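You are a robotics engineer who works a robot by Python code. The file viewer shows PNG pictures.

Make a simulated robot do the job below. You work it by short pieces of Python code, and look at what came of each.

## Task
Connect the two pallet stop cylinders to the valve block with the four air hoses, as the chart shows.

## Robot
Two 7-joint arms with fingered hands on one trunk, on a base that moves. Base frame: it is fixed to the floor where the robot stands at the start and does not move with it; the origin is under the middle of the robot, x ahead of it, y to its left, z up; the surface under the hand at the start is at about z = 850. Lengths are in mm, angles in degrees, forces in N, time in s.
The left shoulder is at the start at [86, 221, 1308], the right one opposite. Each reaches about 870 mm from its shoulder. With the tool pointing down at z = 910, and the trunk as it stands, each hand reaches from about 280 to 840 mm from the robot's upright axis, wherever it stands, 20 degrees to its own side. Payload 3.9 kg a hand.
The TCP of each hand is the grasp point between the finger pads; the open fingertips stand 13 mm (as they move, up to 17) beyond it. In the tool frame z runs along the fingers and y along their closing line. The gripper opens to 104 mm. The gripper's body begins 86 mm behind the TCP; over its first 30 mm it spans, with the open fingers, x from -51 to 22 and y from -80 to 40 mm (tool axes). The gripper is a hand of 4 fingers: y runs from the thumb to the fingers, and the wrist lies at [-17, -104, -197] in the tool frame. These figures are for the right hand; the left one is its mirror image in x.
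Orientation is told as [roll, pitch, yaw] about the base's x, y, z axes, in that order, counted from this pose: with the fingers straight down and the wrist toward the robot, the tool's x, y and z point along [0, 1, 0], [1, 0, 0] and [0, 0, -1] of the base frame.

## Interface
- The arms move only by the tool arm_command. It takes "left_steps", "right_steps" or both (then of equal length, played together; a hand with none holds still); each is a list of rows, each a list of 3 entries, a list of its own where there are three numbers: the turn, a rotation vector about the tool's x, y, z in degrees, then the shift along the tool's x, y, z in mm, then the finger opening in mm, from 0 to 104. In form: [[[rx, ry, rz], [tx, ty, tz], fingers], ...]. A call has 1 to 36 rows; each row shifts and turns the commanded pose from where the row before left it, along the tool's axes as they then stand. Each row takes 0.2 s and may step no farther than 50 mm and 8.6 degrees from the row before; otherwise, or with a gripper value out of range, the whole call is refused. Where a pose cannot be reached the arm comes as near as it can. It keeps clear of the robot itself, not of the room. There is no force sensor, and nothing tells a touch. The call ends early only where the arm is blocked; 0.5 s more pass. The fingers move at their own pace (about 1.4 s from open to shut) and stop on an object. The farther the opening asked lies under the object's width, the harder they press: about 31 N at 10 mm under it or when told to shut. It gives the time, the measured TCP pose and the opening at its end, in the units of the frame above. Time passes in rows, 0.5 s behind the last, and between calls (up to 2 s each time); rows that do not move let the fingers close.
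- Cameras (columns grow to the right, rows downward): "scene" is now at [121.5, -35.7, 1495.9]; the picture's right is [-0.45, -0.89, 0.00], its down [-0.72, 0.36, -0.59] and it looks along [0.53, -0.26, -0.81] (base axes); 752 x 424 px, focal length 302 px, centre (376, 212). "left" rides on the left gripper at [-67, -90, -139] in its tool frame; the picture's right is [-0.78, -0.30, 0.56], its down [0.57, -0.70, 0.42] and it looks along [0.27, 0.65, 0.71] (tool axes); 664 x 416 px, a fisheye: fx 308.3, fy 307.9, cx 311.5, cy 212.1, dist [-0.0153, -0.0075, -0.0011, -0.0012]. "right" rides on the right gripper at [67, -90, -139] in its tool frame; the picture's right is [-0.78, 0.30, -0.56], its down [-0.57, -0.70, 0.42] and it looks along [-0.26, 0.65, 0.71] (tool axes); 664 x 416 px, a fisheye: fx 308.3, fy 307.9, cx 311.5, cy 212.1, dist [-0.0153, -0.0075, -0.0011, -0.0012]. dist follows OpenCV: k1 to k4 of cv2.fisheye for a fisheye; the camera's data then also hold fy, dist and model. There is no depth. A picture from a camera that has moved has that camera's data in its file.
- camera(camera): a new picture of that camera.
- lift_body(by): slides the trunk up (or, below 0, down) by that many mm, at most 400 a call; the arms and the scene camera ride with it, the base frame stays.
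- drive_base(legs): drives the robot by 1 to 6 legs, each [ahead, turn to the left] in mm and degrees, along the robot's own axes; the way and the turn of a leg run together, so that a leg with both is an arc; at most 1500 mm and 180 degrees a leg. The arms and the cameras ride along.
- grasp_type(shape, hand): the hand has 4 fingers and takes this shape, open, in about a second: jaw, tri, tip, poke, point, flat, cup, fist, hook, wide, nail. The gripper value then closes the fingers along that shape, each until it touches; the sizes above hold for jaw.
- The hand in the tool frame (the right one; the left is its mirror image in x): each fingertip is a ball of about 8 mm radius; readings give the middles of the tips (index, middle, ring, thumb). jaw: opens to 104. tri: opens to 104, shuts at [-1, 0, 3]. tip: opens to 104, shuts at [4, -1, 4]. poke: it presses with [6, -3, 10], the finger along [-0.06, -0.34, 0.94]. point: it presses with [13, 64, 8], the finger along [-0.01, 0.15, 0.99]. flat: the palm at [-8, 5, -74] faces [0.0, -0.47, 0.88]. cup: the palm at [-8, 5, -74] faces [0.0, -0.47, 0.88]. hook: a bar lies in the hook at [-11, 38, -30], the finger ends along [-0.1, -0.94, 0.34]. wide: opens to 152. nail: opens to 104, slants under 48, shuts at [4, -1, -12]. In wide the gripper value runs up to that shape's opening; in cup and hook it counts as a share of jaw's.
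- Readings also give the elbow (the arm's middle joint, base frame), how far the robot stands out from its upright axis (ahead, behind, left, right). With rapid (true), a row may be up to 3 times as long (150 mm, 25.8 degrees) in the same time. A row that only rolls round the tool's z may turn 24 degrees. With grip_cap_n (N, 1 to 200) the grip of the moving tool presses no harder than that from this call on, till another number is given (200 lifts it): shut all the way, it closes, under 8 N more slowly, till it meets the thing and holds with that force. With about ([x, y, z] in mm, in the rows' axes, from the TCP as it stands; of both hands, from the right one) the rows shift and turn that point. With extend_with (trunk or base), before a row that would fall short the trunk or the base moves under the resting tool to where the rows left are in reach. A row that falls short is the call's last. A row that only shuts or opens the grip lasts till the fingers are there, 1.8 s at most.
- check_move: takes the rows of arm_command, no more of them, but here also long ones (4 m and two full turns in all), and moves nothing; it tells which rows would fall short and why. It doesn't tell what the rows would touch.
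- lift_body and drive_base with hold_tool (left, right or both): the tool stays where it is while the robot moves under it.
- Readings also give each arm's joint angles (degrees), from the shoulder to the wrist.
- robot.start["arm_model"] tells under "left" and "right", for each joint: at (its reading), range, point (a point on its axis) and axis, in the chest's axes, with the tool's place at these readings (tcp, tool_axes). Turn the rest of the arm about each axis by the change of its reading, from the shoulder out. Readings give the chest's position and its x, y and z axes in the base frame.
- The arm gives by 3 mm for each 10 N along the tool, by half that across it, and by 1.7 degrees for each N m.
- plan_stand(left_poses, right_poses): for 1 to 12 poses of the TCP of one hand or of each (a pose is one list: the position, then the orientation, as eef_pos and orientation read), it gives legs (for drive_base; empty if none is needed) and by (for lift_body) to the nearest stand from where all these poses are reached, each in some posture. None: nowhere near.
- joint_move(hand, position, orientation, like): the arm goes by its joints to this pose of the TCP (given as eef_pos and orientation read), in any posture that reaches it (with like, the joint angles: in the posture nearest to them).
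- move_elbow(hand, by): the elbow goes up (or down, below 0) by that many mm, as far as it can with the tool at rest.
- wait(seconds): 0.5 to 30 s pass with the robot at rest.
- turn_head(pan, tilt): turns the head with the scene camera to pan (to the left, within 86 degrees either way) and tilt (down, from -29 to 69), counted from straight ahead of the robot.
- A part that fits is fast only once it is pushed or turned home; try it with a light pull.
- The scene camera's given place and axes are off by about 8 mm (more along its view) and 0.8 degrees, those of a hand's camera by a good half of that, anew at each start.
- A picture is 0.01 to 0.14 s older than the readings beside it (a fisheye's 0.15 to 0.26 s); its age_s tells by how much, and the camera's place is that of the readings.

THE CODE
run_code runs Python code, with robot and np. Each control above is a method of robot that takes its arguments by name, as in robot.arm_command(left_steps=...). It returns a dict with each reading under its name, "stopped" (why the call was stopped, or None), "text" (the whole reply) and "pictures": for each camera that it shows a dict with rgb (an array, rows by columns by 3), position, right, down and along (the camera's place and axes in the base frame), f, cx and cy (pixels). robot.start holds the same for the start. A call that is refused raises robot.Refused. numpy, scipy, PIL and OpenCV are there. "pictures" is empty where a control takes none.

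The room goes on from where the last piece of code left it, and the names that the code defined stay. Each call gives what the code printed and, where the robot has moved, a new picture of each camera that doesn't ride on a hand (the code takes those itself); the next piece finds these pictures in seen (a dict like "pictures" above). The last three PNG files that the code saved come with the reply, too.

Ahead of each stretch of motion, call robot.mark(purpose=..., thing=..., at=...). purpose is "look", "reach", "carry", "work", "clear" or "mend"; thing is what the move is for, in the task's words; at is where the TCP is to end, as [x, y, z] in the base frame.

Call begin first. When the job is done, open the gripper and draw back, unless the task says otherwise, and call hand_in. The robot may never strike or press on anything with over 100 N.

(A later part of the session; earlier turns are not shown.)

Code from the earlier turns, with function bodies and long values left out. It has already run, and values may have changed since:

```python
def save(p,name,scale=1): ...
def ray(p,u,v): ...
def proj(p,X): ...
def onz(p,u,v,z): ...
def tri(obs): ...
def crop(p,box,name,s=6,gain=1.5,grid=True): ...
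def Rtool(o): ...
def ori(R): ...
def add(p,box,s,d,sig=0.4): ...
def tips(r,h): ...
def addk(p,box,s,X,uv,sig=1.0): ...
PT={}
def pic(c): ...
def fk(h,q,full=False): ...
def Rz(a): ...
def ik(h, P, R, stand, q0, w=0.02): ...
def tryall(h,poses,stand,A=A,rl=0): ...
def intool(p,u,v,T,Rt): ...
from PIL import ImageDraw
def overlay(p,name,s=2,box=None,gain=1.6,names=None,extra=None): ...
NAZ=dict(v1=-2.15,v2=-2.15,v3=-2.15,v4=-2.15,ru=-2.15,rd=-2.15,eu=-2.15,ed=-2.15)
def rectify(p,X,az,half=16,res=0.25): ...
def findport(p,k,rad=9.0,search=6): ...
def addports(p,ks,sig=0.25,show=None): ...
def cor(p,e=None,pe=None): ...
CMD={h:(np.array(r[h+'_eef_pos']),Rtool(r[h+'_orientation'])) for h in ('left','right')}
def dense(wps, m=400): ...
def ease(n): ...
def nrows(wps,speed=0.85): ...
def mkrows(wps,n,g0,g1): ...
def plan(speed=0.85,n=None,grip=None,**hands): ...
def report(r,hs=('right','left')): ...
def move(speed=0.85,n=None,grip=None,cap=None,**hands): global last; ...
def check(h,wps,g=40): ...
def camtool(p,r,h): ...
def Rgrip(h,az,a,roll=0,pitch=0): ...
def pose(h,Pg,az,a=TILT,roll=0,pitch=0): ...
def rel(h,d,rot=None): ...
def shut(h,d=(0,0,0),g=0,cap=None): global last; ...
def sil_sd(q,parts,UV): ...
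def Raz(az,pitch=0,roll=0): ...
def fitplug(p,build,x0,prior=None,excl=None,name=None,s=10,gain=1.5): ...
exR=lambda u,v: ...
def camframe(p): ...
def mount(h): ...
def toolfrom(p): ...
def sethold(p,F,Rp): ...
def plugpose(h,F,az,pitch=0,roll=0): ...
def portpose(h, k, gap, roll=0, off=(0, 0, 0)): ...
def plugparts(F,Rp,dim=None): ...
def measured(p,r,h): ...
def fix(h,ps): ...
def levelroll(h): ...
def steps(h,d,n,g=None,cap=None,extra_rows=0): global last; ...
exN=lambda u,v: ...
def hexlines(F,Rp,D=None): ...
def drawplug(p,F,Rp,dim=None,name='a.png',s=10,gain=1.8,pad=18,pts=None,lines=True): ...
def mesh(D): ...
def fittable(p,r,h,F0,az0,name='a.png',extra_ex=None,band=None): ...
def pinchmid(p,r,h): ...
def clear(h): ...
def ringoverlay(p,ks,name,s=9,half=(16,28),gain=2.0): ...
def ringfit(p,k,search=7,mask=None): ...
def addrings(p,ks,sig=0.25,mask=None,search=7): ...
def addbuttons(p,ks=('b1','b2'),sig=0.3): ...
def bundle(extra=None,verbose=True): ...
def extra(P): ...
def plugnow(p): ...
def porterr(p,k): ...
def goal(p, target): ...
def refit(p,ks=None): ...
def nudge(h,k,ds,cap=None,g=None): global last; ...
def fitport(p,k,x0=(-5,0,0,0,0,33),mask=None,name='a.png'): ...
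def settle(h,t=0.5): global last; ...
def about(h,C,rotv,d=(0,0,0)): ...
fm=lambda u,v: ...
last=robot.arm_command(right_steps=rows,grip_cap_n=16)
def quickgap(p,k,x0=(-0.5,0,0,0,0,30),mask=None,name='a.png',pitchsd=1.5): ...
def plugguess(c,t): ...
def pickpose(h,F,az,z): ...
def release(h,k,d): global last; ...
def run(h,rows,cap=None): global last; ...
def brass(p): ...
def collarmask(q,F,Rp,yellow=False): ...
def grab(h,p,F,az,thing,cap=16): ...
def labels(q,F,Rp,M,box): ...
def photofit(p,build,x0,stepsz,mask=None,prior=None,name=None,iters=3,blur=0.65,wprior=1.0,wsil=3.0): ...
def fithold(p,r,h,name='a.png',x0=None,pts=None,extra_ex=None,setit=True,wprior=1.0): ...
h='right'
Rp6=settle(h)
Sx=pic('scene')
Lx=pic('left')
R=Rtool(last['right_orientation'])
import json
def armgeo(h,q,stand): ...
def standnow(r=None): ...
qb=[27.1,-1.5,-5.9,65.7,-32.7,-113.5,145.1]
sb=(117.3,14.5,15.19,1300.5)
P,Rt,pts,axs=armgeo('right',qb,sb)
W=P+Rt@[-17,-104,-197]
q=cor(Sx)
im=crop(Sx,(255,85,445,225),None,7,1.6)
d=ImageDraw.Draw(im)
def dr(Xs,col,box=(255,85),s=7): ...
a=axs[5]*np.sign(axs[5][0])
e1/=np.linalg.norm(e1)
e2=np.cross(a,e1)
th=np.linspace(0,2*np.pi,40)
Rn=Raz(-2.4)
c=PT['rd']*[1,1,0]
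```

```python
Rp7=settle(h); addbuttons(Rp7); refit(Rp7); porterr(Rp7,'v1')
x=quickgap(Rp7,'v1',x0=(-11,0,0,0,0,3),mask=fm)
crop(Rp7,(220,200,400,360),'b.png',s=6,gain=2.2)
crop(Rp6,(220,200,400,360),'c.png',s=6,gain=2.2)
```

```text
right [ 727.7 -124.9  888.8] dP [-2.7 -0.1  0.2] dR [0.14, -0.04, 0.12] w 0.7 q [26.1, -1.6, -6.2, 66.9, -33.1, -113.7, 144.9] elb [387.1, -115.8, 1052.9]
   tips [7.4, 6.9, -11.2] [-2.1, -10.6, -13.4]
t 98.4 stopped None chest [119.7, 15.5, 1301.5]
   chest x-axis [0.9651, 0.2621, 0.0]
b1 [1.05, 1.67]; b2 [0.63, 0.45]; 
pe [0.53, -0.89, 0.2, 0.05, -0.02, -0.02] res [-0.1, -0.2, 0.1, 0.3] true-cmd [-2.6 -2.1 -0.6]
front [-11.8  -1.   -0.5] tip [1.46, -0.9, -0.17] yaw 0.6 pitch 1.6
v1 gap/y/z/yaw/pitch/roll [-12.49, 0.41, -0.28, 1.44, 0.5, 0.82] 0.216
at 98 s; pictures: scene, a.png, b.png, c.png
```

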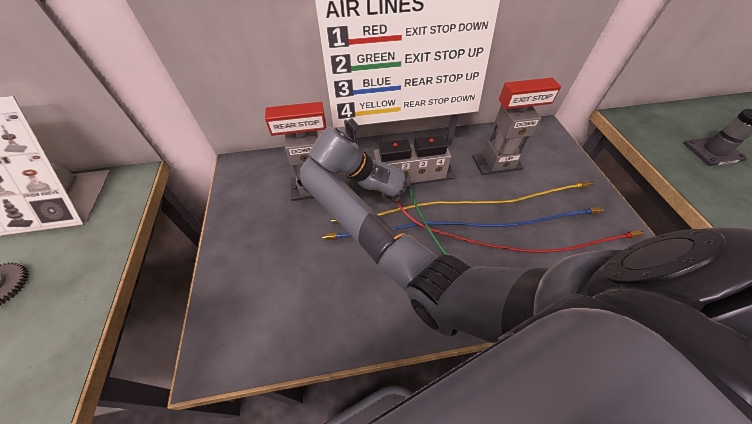

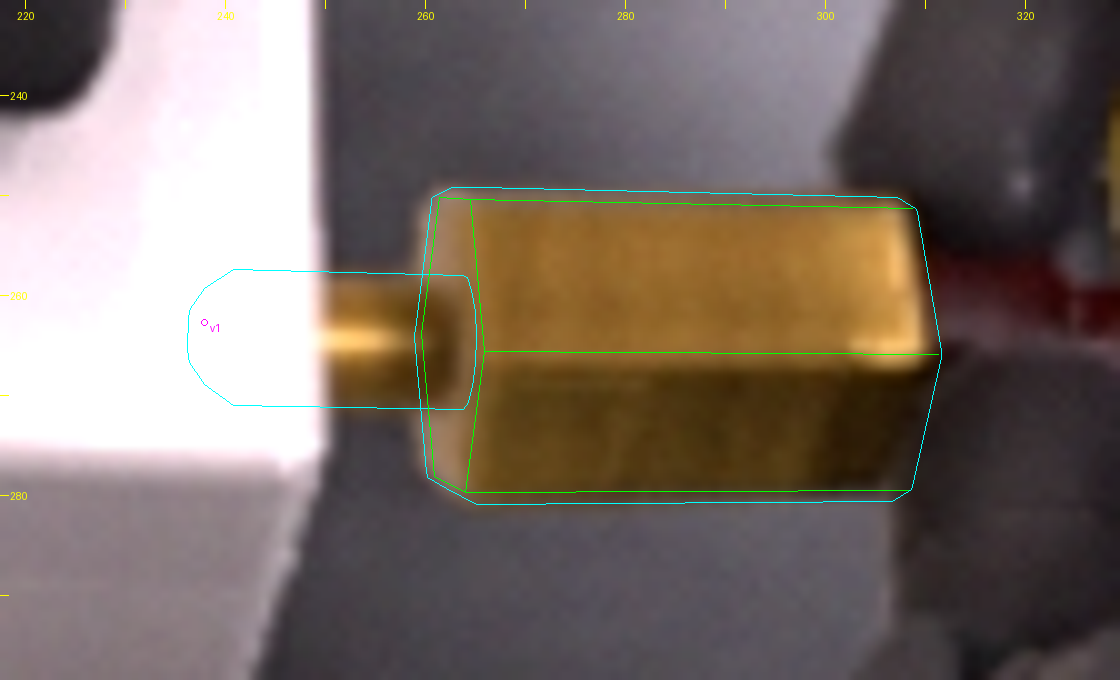

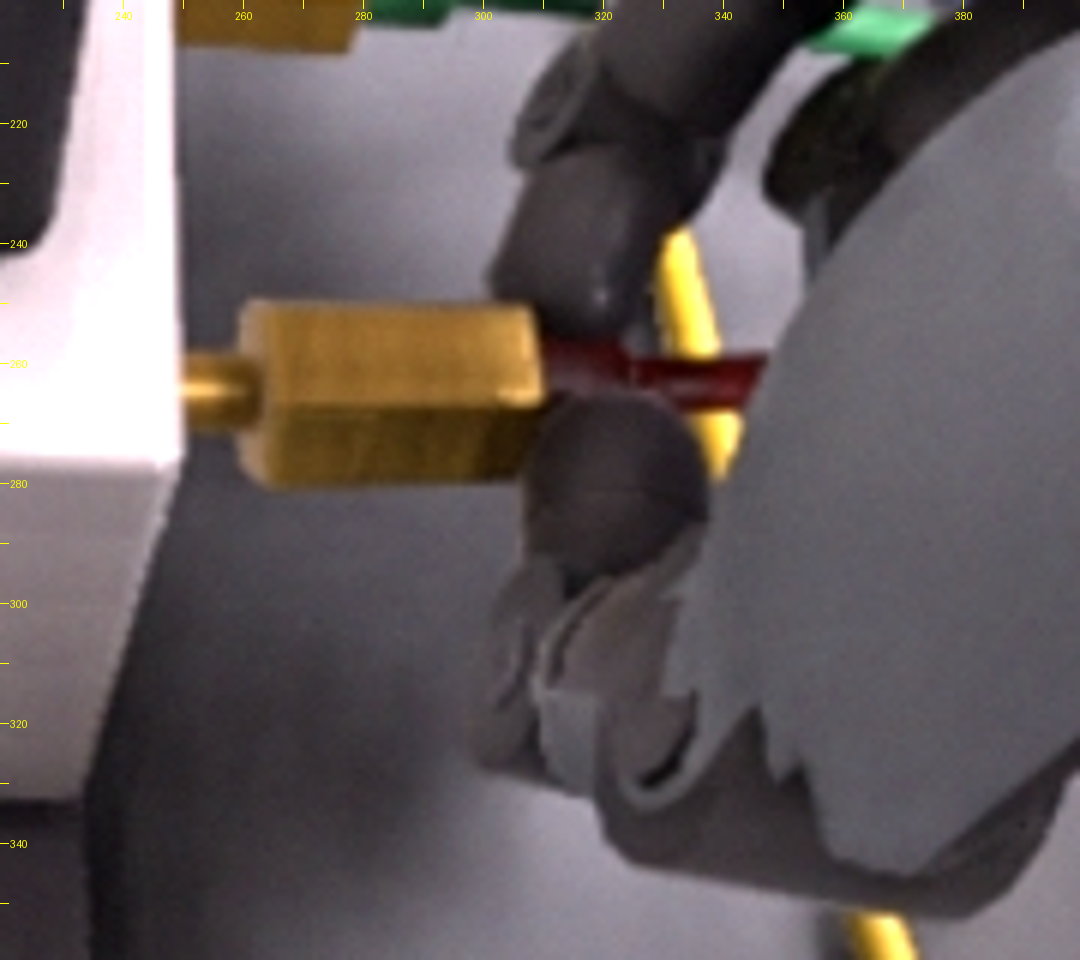

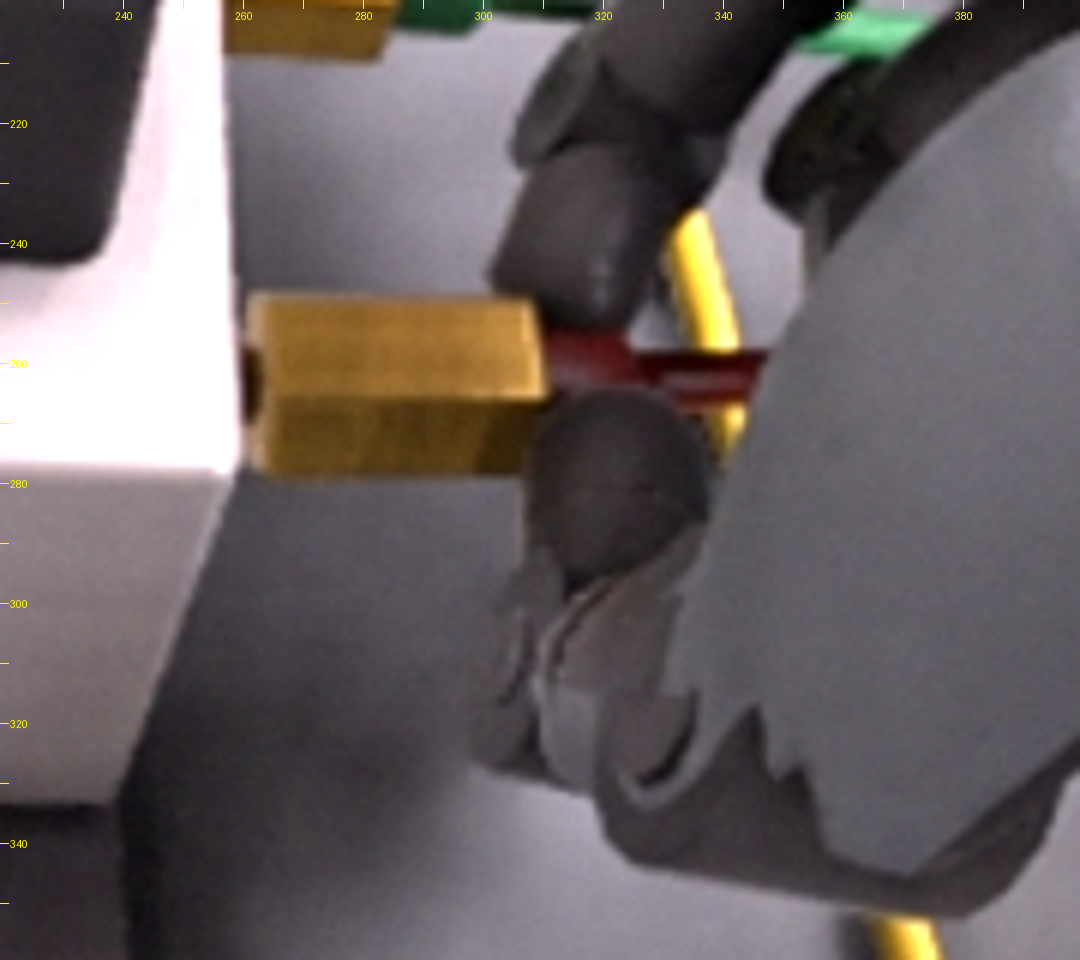

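```python
robot.mark(purpose='work',thing='red hose plug into valve port 1',at=(CMD[h][0]+Raz(NAZ['v1'])@[17,0,0]).tolist())
nudge(h,'v1',[[1.2,-.6,.2],[2.4,0,0],[2.4,0,0]],cap=18)
Rp8=settle(h); addbuttons(Rp8); refit(Rp8); porterr(Rp8,'v1')
x=quickgap(Rp8,'v1',x0=(-8,0,0,0,0,1),mask=fm)
crop(Rp8,(220,200,400,360),'b.png',s=6,gain=2.2)
```

```text
right [ 731.7 -126.7  888.4] dP [-4.7 -1.1 -0.4] dR [0.1, 0.09, 0.02] w 0.5 q [27.2, -1.4, -5.8, 65.4, -32.7, -113.3, 145.1] elb [393.2, -114.9, 1055.4]
   tips [7.4, 6.9, -11.2] [-2.9, -10.1, -14.6]
t 99.3 stopped None chest [118.5, 14.6, 1301.7]
right [ 731.7 -126.7  888.4] dP [-4.7 -1.1 -0.4] dR [0.19, 0.04, 0.02] w 0.5 q [27.1, -1.4, -5.8, 65.4, -32.7, -113.3, 145.1] elb [393.2, -114.9, 1055.4]
   tips [7.4, 6.9, -11.2] [-2.9, -10.1, -14.6]
t 99.8 stopped None chest [118.6, 14.5, 1301.7]
   chest x-axis [0.9651, 0.262, 0.0008]
b1 [4.58, -0.43]; b2 [2.98, -0.68]; 
pe [1.62, -0.45, -0.43, 0.09, -0.04, 0.03] res [-0.1, -0.2, 0.0, 0.3] true-cmd [-4.2 -2.1 -0.8]
front [-7.4 -1.7 -0.5] tip [5.89, -1.63, -0.14] yaw 0.5 pitch 1.6
v1 gap/y/z/yaw/pitch/roll [-8.64, -0.46, -0.03, 1.55, 0.05, 0.83] 0.164
at 100 s; pictures: scene, a.png, b.png
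```

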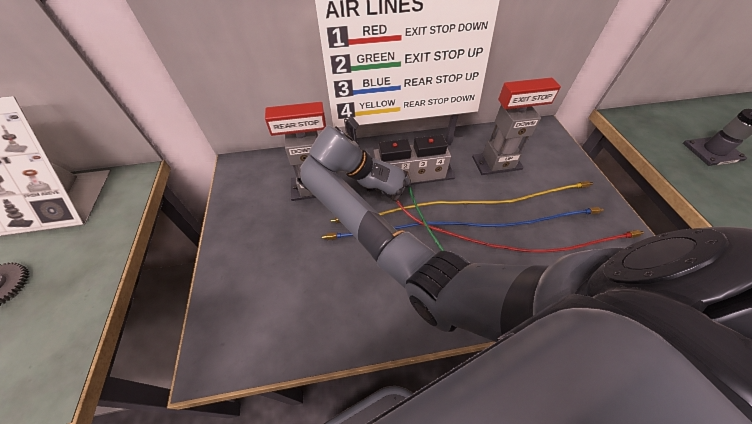

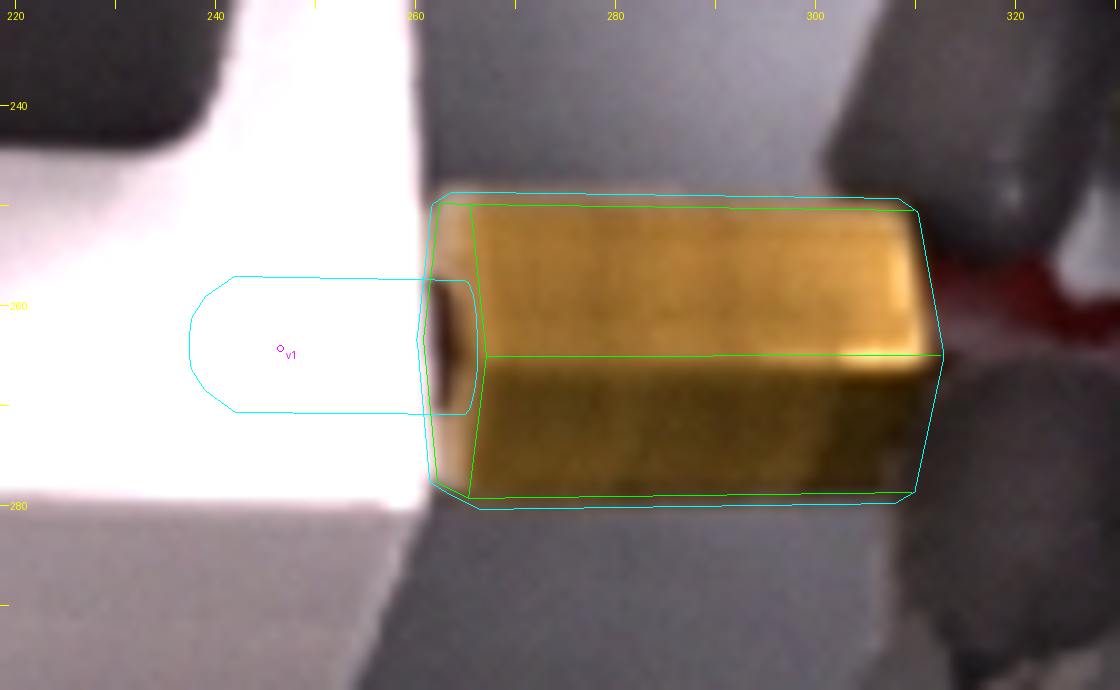

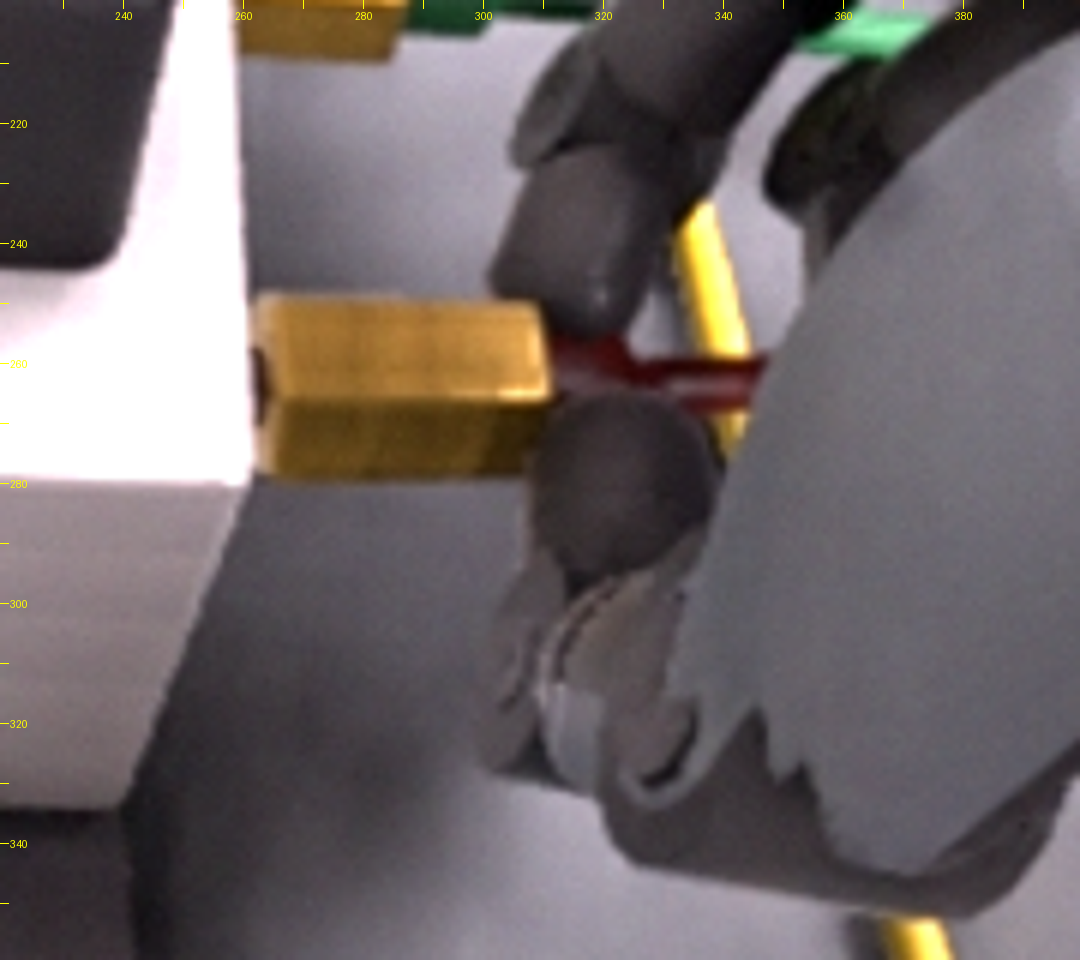

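```python
nudge(h,'v1',[[2.2,.8,.2],[2.2,.6,.2],[2.2,.6,0]],cap=22)
Rp9=settle(h); addbuttons(Rp9); refit(Rp9); porterr(Rp9,'v1')
x=quickgap(Rp9,'v1',x0=(-5,0,0,0,0,1),mask=fm)
crop(Rp9,(220,200,400,360),'b.png',s=6,gain=2.2)
```

```text
right [ 737.  -127.7  889. ] dP [-6.1 -3.9 -0.2] dR [0.1, 0.09, -0.08] w 0.0 q [28.5, -1.3, -5.4, 63.5, -32.2, -112.9, 145.5] elb [397.5, -114.2, 1058.7]
   tips [7.5, 7.2, -9.0] [-2.8, -8.9, -14.5]
t 100.8 stopped None chest [117.9, 16.1, 1300.2]
right [ 737.  -127.7  889. ] dP [-6.1 -3.9 -0.2] dR [0.1, 0.09, -0.08] w 0.0 q [28.4, -1.3, -5.4, 63.6, -32.3, -112.9, 145.5] elb [397.5, -114.2, 1058.7]
   tips [7.5, 7.2, -9.0] [-2.8, -8.9, -14.5]
t 101.3 stopped None chest [118.0, 16.0, 1300.2]
   chest x-axis [0.9651, 0.262, 0.0018]
b1 [3.63, 3.22]; b2 [1.96, 1.36]; 
pe [1.51, -1.19, 0.55, 0.04, -0.03, -0.05] res [-0.2, -0.2, 0.2, 0.3] true-cmd [-6.5 -3.5 -1.3]
front [-3.1 -1.4 -0.6] tip [10.23, -1.28, -0.3] yaw 0.3 pitch 1.5
v1 gap/y/z/yaw/pitch/roll [-5.51, -0.42, -0.01, 2.28, 0.25, 0.75] 0.249
at 101 s; pictures: scene, a.png, b.png
```

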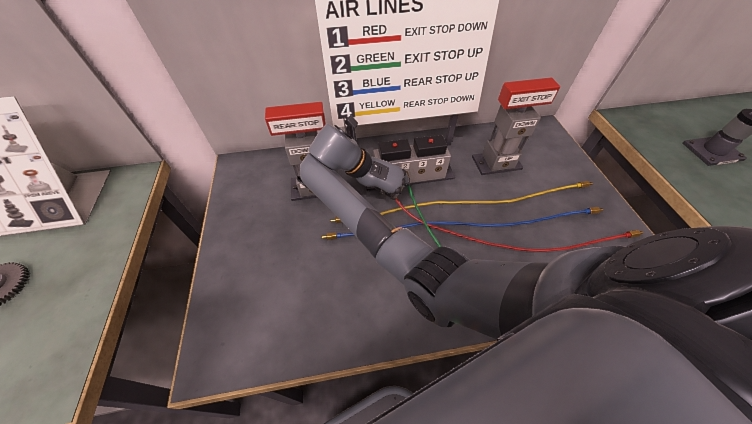

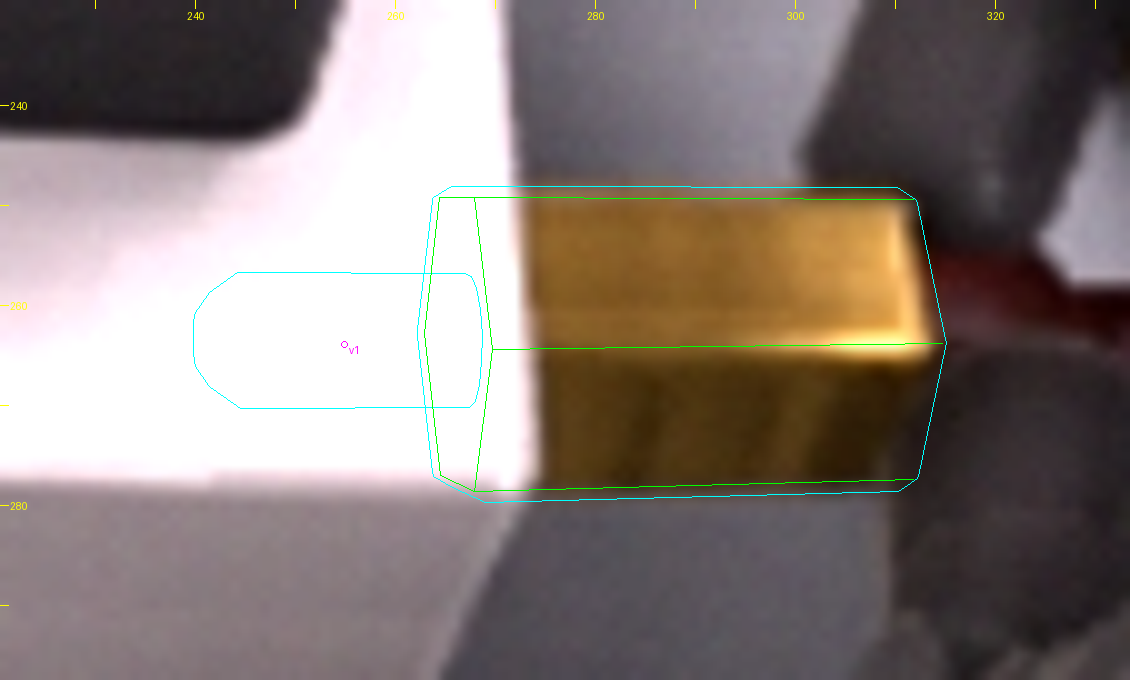

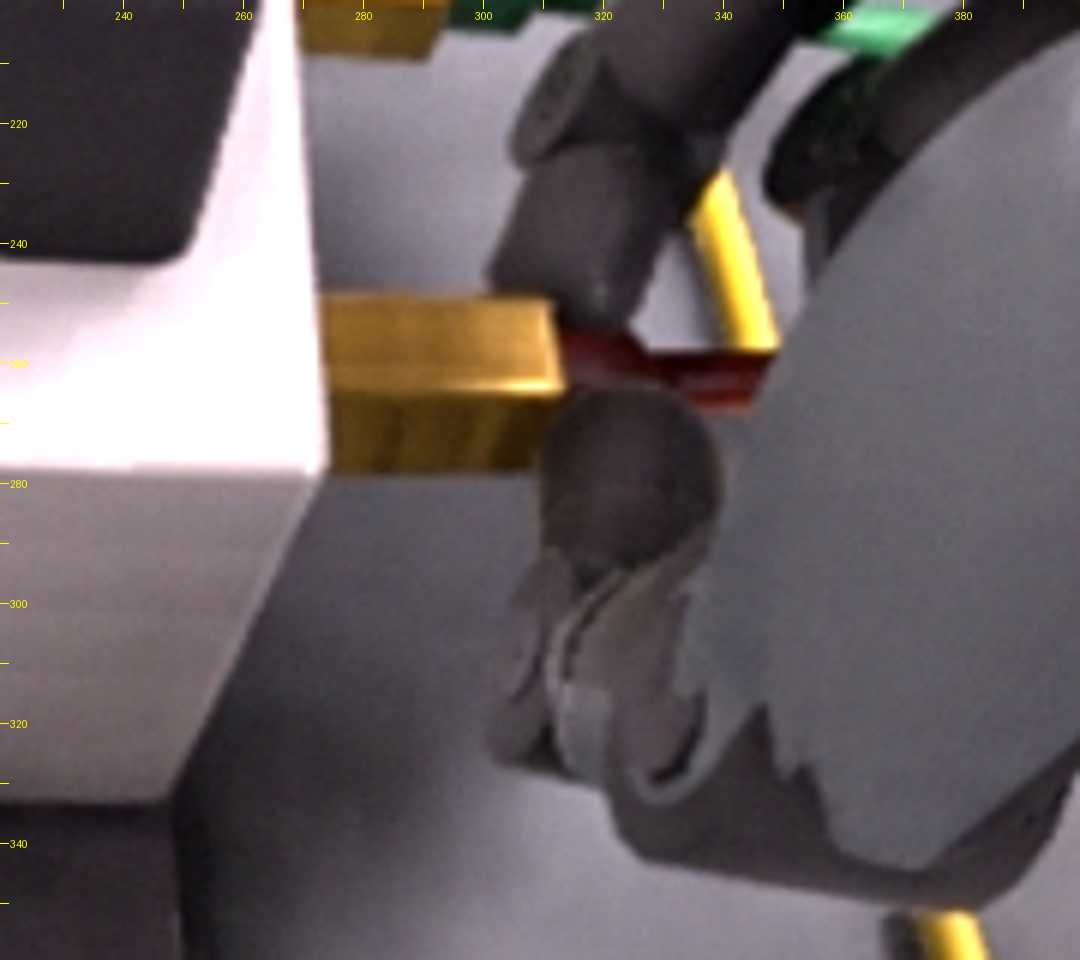

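```python
nudge(h,'v1',[[2.4,.6,.2],[2.4,.5,0],[2.4,.4,0]],cap=22)
Rp10=settle(h); addbuttons(Rp10); refit(Rp10); porterr(Rp10,'v1')
x=quickgap(Rp10,'v1',x0=(-1,0,0,0,0,1),mask=fm)
crop(Rp10,(220,170,400,340),'b.png',s=6,gain=2.2)
```

```text
right [ 742.4 -125.7  888.6] dP [-7.9 -3.1 -0.8] dR [0.24, 0.13, -0.38] w 0.0 q [29.8, -1.1, -5.1, 61.7, -31.8, -112.5, 145.9] elb [406.2, -114.9, 1063.9]
   tips [7.8, 7.9, -10.3] [-3.9, -8.8, -13.4]
t 102.3 stopped None chest [118.3, 15.8, 1300.2]
right [ 742.4 -125.5  888.6] dP [-7.9 -2.9 -0.8] dR [0.1, 0.09, -0.28] w 0.0 q [29.9, -1.1, -5.1, 61.6, -31.8, -112.4, 146.0] elb [406.2, -114.9, 1063.9]
   tips [7.8, 7.9, -10.3] [-3.9, -8.8, -13.4]
t 102.8 stopped None chest [117.7, 15.9, 1300.2]
   chest x-axis [0.9651, 0.262, 0.0021]
b1 [2.27, -0.49]; b2 [1.24, -0.55]; 
pe [0.84, -0.21, -0.35, 0.05, -0.02, -0.05] res [-0.2, -0.1, 0.2, 0.2] true-cmd [-7.8 -3.2 -0.4]
front [2.9 0.3 0.4] tip [16.22, 0.35, 0.76] yaw 0.1 pitch 1.5
v1 gap/y/z/yaw/pitch/roll [-0.82, -0.04, 0.01, 1.95, -0.07, 1.25] 0.322
at 103 s; pictures: scene, a.png, b.png
```

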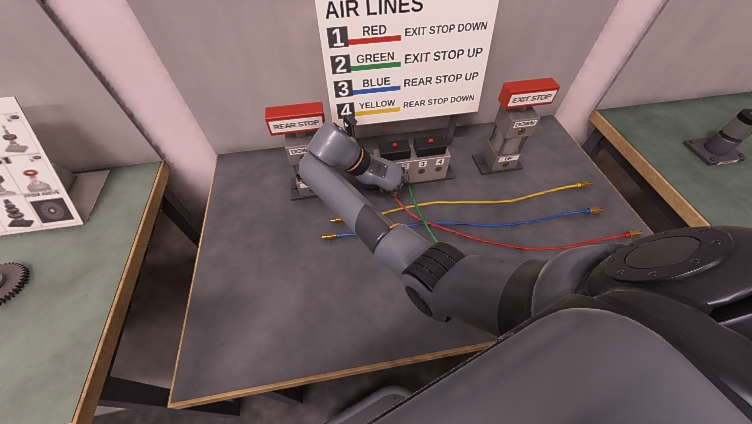

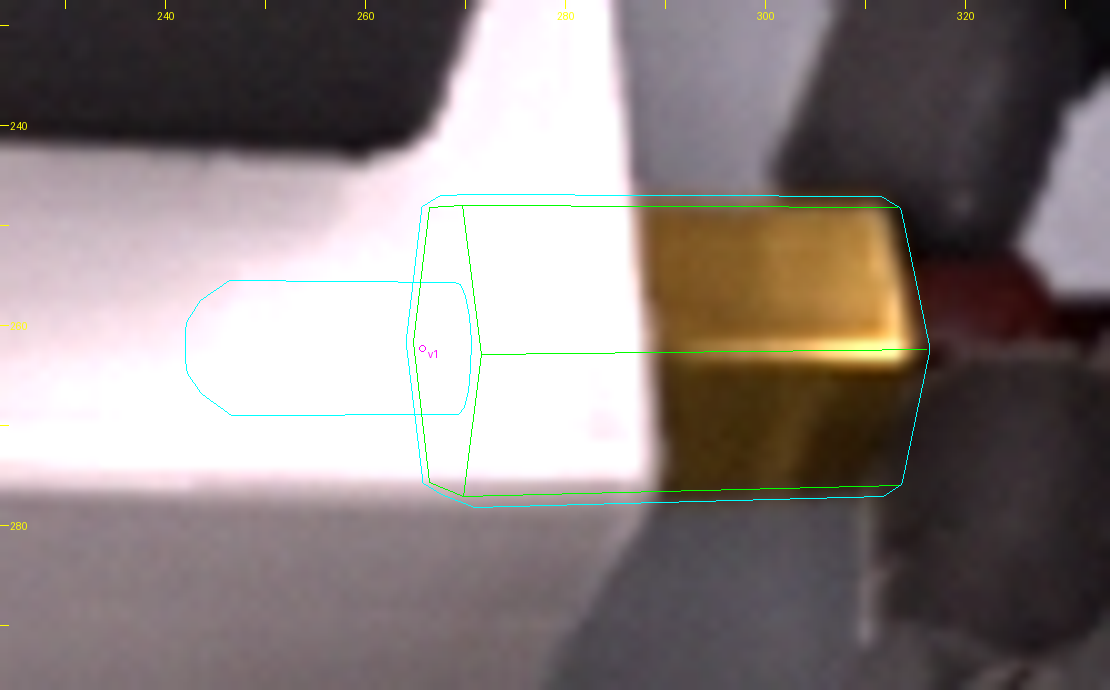

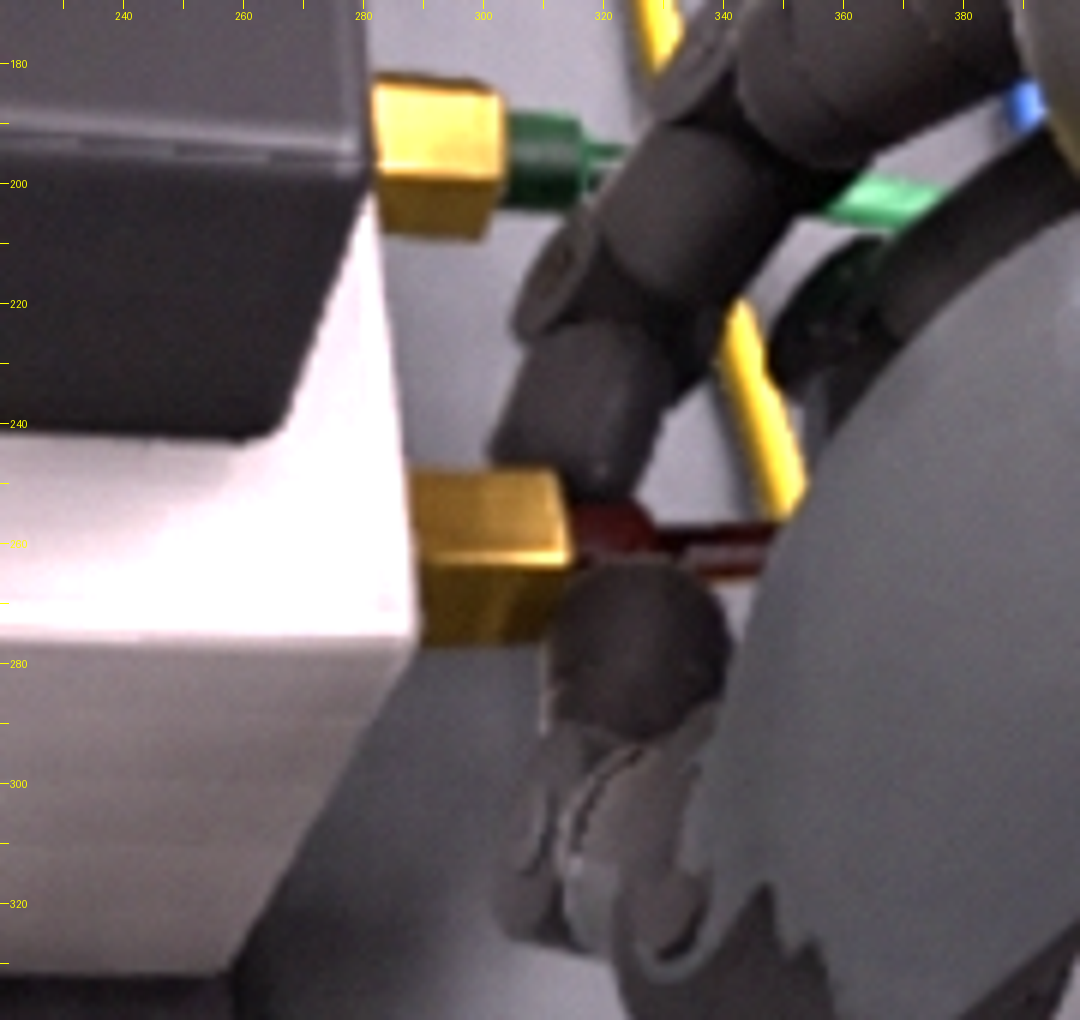

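```python
nudge(h,'v1',[[2.0,.5,0]],cap=22)
Rp11=settle(h); addbuttons(Rp11); refit(Rp11); porterr(Rp11,'v1')
x=quickgap(Rp11,'v1',x0=(-.5,0,0,0,0,1),mask=fm)
x2=quickgap(Rp11,'v2',x0=(-.5,0,0,0,0,1),mask=lambda u,v:u>312,name='b.png')
```

```text
right [ 742.6 -125.2  888.6] dP [-9.7 -3.  -0.8] dR [0.19, 0.04, -0.38] w 0.0 q [30.3, -1.1, -5.0, 61.0, -31.6, -112.3, 146.1] elb [405.3, -112.8, 1064.9]
   tips [7.8, 7.9, -10.3] [-4.4, -8.3, -14.4]
t 103.3 stopped None chest [115.6, 14.8, 1303.1]
right [ 742.5 -125.   889. ] dP [-9.8 -2.8 -0.4] dR [0.19, 0.04, -0.38] w 0.0 q [30.2, -1.1, -5.0, 61.0, -31.6, -112.3, 146.1] elb [405.3, -112.8, 1064.9]
   tips [7.8, 7.9, -10.3] [-4.4, -8.3, -14.4]
t 103.8 stopped None chest [115.8, 14.7, 1303.1]
   chest x-axis [0.9651, 0.2619, 0.0029]
b1 [2.11, -0.37]; b2 [1.1, -0.48]; 
pe [0.81, -0.22, -0.3, 0.04, -0.02, -0.06] res [-0.2, -0.1, 0.2, 0.2] true-cmd [-9.6 -3.2 -0.4]
front [3.1 0.6 0.4] tip [16.35, 0.65, 0.74] yaw 0.0 pitch 1.5
v1 gap/y/z/yaw/pitch/roll [-0.79, -0.01, 0.01, 1.85, 0.1, 0.45] 0.299
v2 gap/y/z/yaw/pitch/roll [-0.65, -0.03, -0.0, 1.8, 0.21, -17.81] 0.262
at 104 s; pictures: scene, a.png, b.png
```

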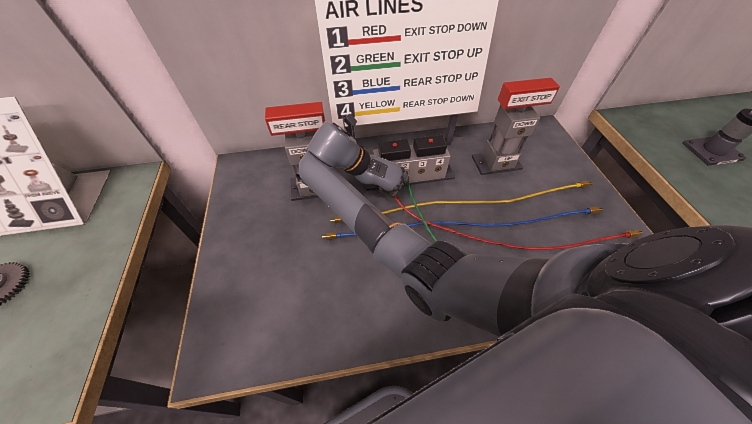

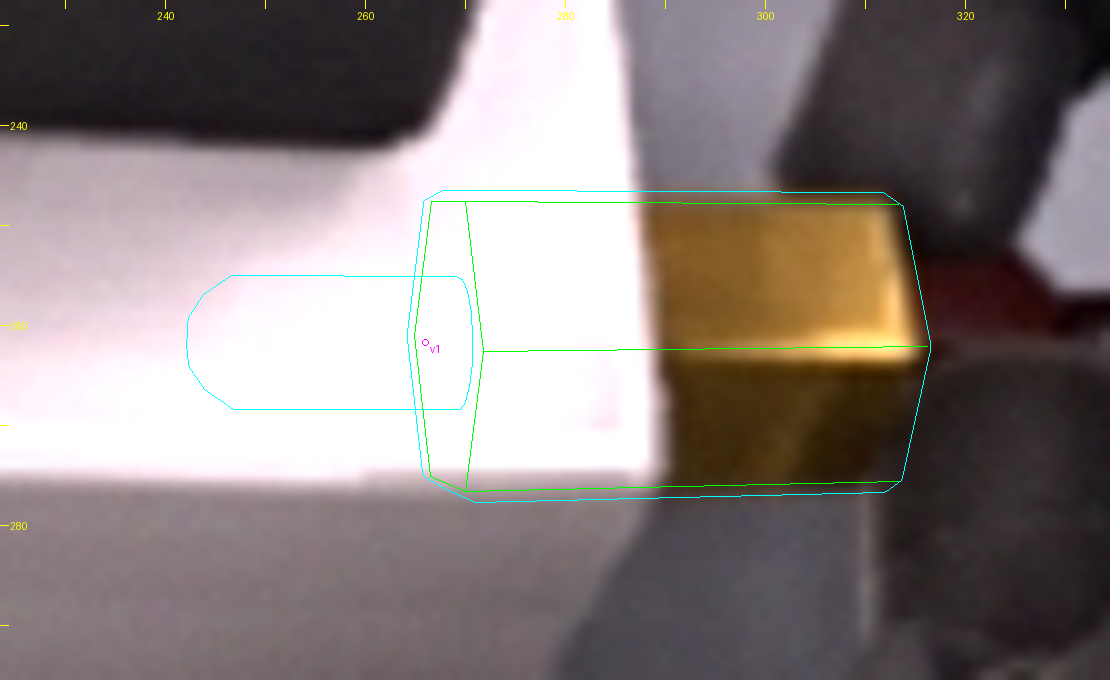

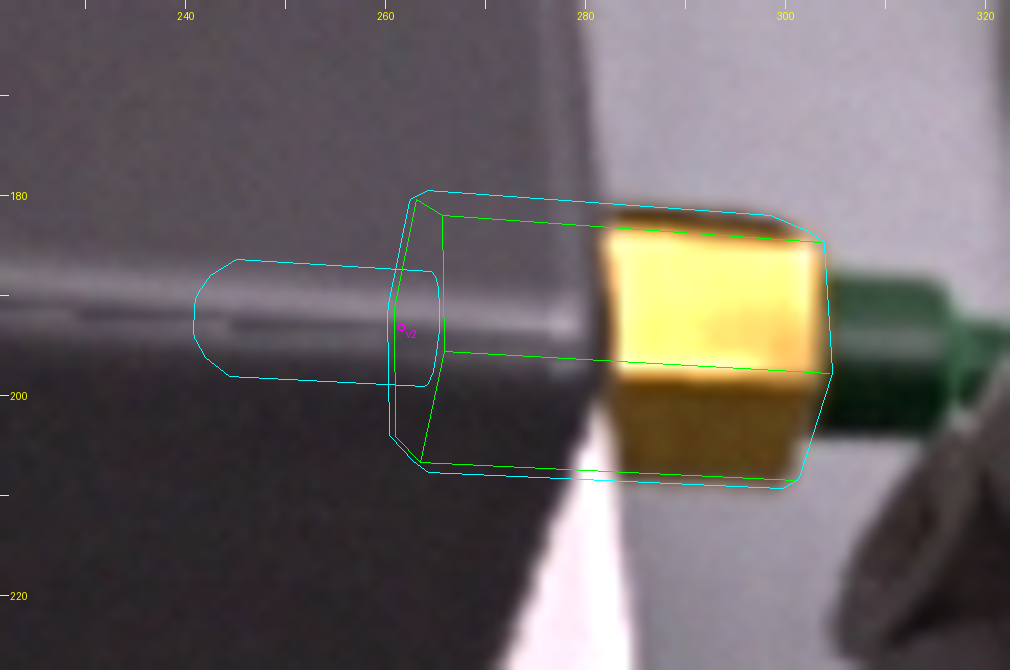

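```python
robot.mark(purpose='work',thing='red hose plug in valve port 1: light pull',at=(CMD[h][0]+Raz(NAZ['v1'])@[-12.5,-3,0]).tolist())
nudge(h,'v1',[[-4,-1.2,0],[-4,-1.2,-.2],[-2.5,-.6,0],[-2,-.2,0]],cap=16)
Rp12=settle(h); addbuttons(Rp12); refit(Rp12); porterr(Rp12,'v1')
x=quickgap(Rp12,'v1',x0=(-.5,0,0,0,0,1),mask=fm)
crop(Rp12,(220,170,400,340),'b.png',s=6,gain=2.2)
```

```text
right [ 740.9 -126.4  889.4] dP [ 1.2 -1.5  0.2] dR [0.23, -0.09, 0.22] w 0.0 q [28.3, -1.2, -5.3, 64.2, -32.6, -112.7, 145.0] elb [400.9, -116.0, 1058.5]
   tips [8.0, 7.5, -9.2] [-3.4, -9.9, -13.9]
t 105.0 stopped None chest [120.5, 15.1, 1301.0]
right [ 740.9 -126.5  889.5] dP [ 1.2 -1.6  0.3] dR [0.28, -0.0, 0.22] w 0.0 q [28.5, -1.2, -5.3, 64.0, -32.5, -112.8, 145.0] elb [399.9, -115.8, 1059.7]
   tips [8.0, 7.5, -9.2] [-2.0, -10.8, -14.1]
t 105.5 stopped None chest [120.2, 15.0, 1301.0]
   chest x-axis [0.9651, 0.2619, -0.001]
b1 [-0.32, 0.65]; b2 [-0.2, -0.1]; 
pe [-0.06, -0.67, -0.06, 0.05, -0.0, -0.02] res [-0.0, -0.1, 0.0, 0.2] true-cmd [ 0.7 -3.  -0.6]
front [ 0.8 -1.6  0. ] tip [14.09, -1.47, 0.43] yaw 0.6 pitch 1.6
v1 gap/y/z/yaw/pitch/roll [-0.49, -0.1, -0.0, 2.63, 0.11, -4.49] 0.305
at 105 s; pictures: scene, a.png, b.png
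```

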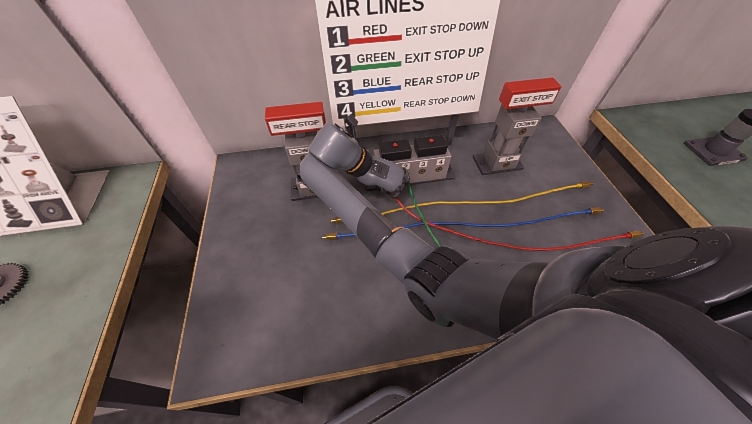

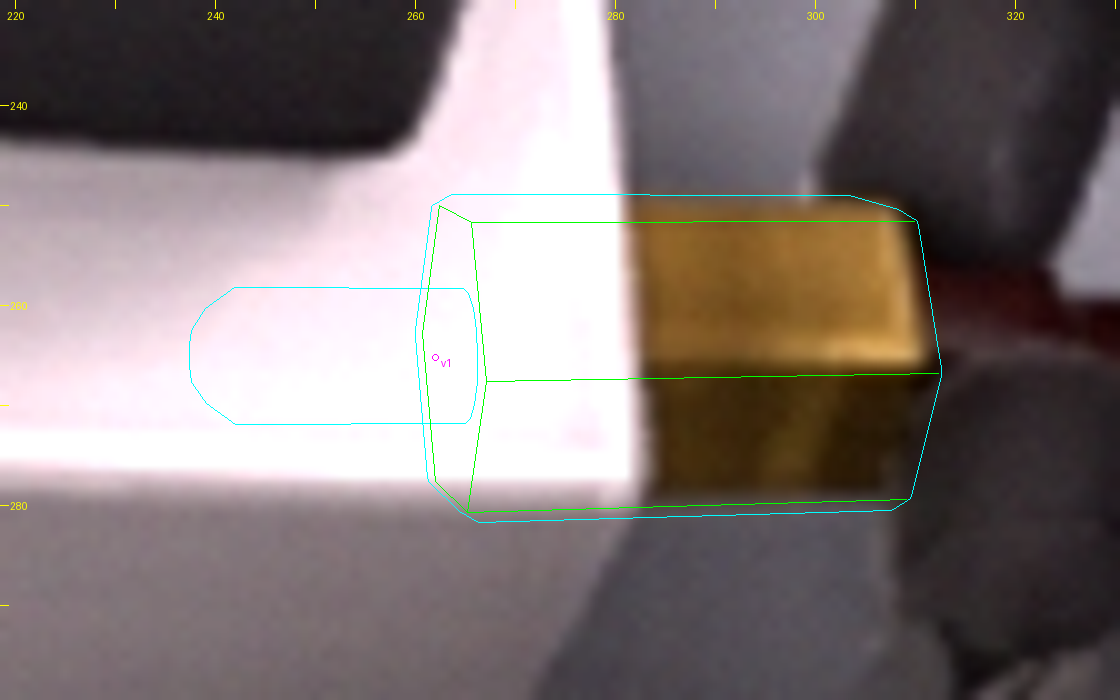

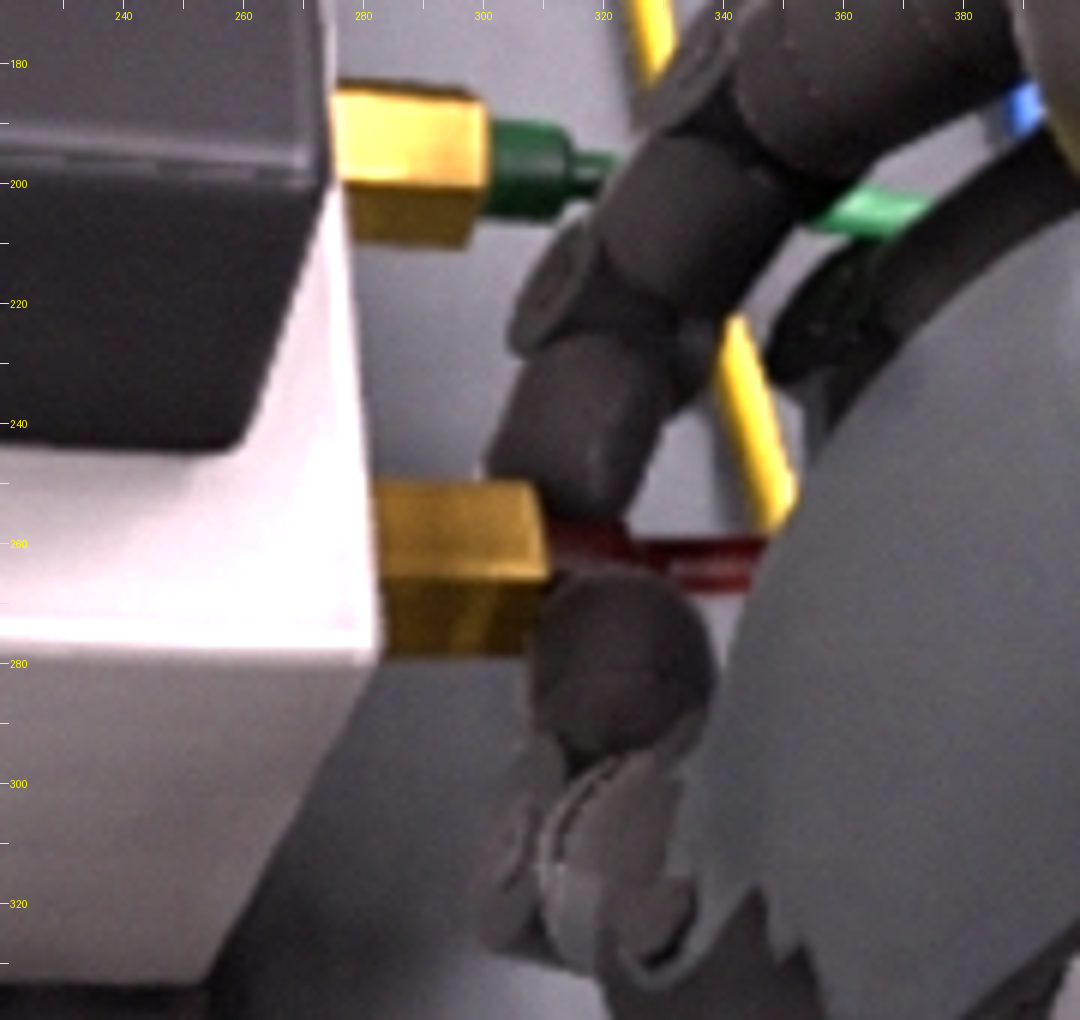

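```python
S1=pic('scene')
st=standnow(); print(st)
qnow=np.array(last['right_joint angles'])
def tryp(h,ps,st,q0s):
    best=None
    for q0 in q0s:
        q,e,m=ik(h,ps[0],ps[1],st,np.array(q0,float))
        if best is None or e-0.05*m<best[1]-0.05*best[2]: best=(q,e,m)
    return best
Fb,azb=plugguess(PT['cBL_'],PT['tBL']); Fy,azy=plugguess(PT['cYL'],PT['tYL']); print(Fb,azb,Fy,azy)
for nm,F,az in [('blue',Fb,azb),('yel',Fy,azy)]:
    q,e,m=tryp('right',pickpose('right',F,az,856),st,[qnow,[30,0,-10,70,0,-80,60]]); print(nm,np.round(q),round(e,1),round(m))
for k in ['ru','rd']:
  for roll in [5,-6,-15,-25,-35]:
    ps=portpose('right',k,-8,roll); q,e,m=tryp('right',ps,st,[qnow]); g=armgeo('right',q,st)
    print(k,roll,np.round(q),round(e,1),round(m),'elb',np.round(g[2][3]),'wr',np.round(g[2][5]),'cam',np.round(ps[0]+ps[1]@[67,-90,-139]))
```

```text
(120.2, 15.0, np.float64(15.18275655091385), 1301.0)
[644.9  53.4 857.7] 83.68873869997307 [688.7  27.1 857.7] 87.64464177436687
blue [  1.  26. -43. 105. -15. -68.  99.] 0.0 39
yel [  3.  28. -37. 102.  -7. -62.  91.] 0.0 42
ru 5 [ 63. -12.  -5.  14. -11. -97. 167.] 0.7 5 elb [ 462.   -2. 1187.] wr [ 742.  165. 1073.] cam [ 821.  113. 1032.]
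ru -6 [  65.  -11.  -42.   11.   20. -101.  172.] 21.1 0 elb [ 455.    6. 1187.] wr [ 727.  185. 1062.] cam [ 822.  141. 1021.]
ru -15 [  64.  -13.  -42.   11.   13. -105.  172.] 41.1 0 elb [ 447.    9. 1181.] wr [ 713.  195. 1053.] cam [ 823.  162. 1008.]
ru -25 [  62.  -13.  -51.   11.   15. -110.  172.] 62.9 0 elb [ 440.   10. 1173.] wr [ 698.  204. 1040.] cam [823. 182. 990.]
ru -35 [  62.  -13.  -68.   11.   26. -114.  172.] 83.8 0 elb [ 433.   10. 1164.] wr [ 683.  210. 1024.] cam [824. 200. 969.]
rd 5 [  59.  -20.   17.   40.  -41. -115.  153.] 0.3 0 elb [ 437.    9. 1169.] wr [ 743.  166. 1187.] cam [ 821.  113. 1146.]
rd -6 [  72.  -19.   35.   18.  -57. -111.  160.] 0.6 4 elb [ 458.   20. 1217.] wr [ 745.  201. 1165.] cam [ 822.  141. 1135.]
rd -15 [  78.  -10.  -79.   11.   58. -114.  172.] 6.4 0 elb [ 460.   22. 1226.] wr [ 740.  221. 1146.] cam [ 823.  162. 1122.]
rd -25 [  80.  -12. -126.   10.  101. -115.  172.] 25.4 0 elb [ 453.   24. 1215.] wr [ 725.  231. 1127.] cam [ 823.  182. 1104.]
rd -35 [  77.  -22.  127.    9. -164. -115.  166.] 48.6 0 elb [ 448.   20. 1200.] wr [ 703.  235. 1106.] cam [ 824.  200. 1083.]
at 105 s; pictures: none, as the robot has not moved
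```

```python
for hd in [30,40,50,60]:
  for cz in [1300]:
    st_=(119,15,hd,cz); print('heading',hd,cz)
    for nm,F,az in [('blue',Fb,azb),('yel',Fy,azy)]:
        q,e,m=tryp('right',pickpose('right',F,az,856),st_,[[1,26,-43,105,-15,-68,99]]); print('  ',nm,np.round(q),round(e,1),round(m),'elb',np.round(armgeo('right',q,st_)[2][3]))
    for k in ['ru','rd']:
      for roll in [-10,-20]:
        ps=portpose('right',k,-8,roll); q,e,m=tryp('right',ps,st_,[qnow]); g=armgeo('right',q,st_)
        print('  ',k,roll,np.round(q),round(e,1),round(m),'elb',np.round(g[2][3]),'wr',np.round(g[2][5]))
```

```text
heading 30 1300
   blue [-15.  33. -31. 114. -16. -67. 105.] 0.0 30 elb [ 319. -294. 1053.]
   yel [-12.  38. -26. 111.  -7. -61.  99.] 0.0 33 elb [ 343. -309. 1067.]
   ru -10 [  54.  -12.   39.   25.  -63. -105.  162.] 0.1 10 elb [ 462.   48. 1143.] wr [ 745.  212. 1042.]
   ru -20 [  58.   -4.   -6.   11.  -20. -110.  172.] 10.3 0 elb [ 482.   47. 1165.] wr [ 738.  231. 1022.]
   rd -10 [  58.  -22.   51.   48.  -82. -112.  144.] 0.2 1 elb [ 429.   82. 1156.] wr [ 745.  212. 1156.]
   rd -20 [  66.  -21.   72.   36. -104. -110.  151.] 0.3 2 elb [ 442.   90. 1180.] wr [ 746.  238. 1129.]
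heading 40 1300
   blue [-27.  34. -21. 119. -18. -65. 108.] 0.0 25 elb [ 323. -295. 1073.]
   yel [-26.  38. -15. 116.  -8. -58. 101.] 0.0 28 elb [ 345. -306. 1085.]
   ru -10 [  45.  -12.   47.   46.  -70. -105.  152.] 0.0 10 elb [ 435.   80. 1106.] wr [ 745.  212. 1042.]
   ru -20 [  52.  -10.   62.   30.  -87. -105.  160.] 0.1 10 elb [ 460.   87. 1129.] wr [ 746.  238. 1015.]
   rd -10 [  54.  -20.   58.   63.  -87. -110.  137.] 0.2 3 elb [ 417.  118. 1136.] wr [ 745.  212. 1156.]
   rd -20 [  58.  -20.   67.   54. -100. -109.  142.] 0.2 3 elb [ 424.  124. 1148.] wr [ 746.  238. 1130.]
heading 50 1300
   blue [-40.  30. -11. 122. -19. -61. 109.] 0.0 22 elb [ 318. -286. 1095.]
   yel [-39.  34.  -4. 119.  -9. -54. 101.] 0.0 25 elb [ 338. -295. 1105.]
   ru -10 [  40.  -11.   55.   59.  -73. -104.  145.] 0.0 11 elb [ 421.  110. 1085.] wr [ 745.  212. 1042.]
   ru -20 [  44.   -9.   63.   48.  -86. -105.  151.] 0.0 10 elb [ 436.  118. 1098.] wr [ 746.  238. 1015.]
   rd -10 [  51.  -17.   66.   74.  -90. -107.  131.] 0.1 6 elb [ 409.  154. 1123.] wr [ 745.  212. 1156.]
   rd -20 [  53.  -16.   70.   67. -100. -107.  135.] 0.1 7 elb [ 413.  156. 1128.] wr [ 746.  238. 1130.]
heading 60 1300
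   blue [-51.  23.  -2. 124. -20. -55. 110.] 0.0 15 elb [ 308. -270. 1121.]
   yel [-51.  27.   5. 120.  -9. -49. 102.] 0.0 15 elb [ 330. -277. 1128.]
   ru -10 [  34.   -7.   61.   68.  -71. -104.  140.] 0.0 11 elb [ 413.  132. 1067.] wr [ 745.  212. 1042.]
   ru -20 [  37.   -6.   66.   59.  -82. -104.  145.] 0.0 11 elb [ 423.  140. 1076.] wr [ 746.  238. 1015.]
   rd -10 [  49.  -11.   74.   82.  -90. -104.  125.] 0.0 11 elb [ 406.  187. 1111.] wr [ 745.  212. 1156.]
   rd -20 [  49.  -11.   75.   76.  -99. -104.  130.] 0.0 11 elb [ 408.  186. 1111.] wr [ 746.  238. 1130.]
at 105 s; pictures: none, as the robot has not moved
```

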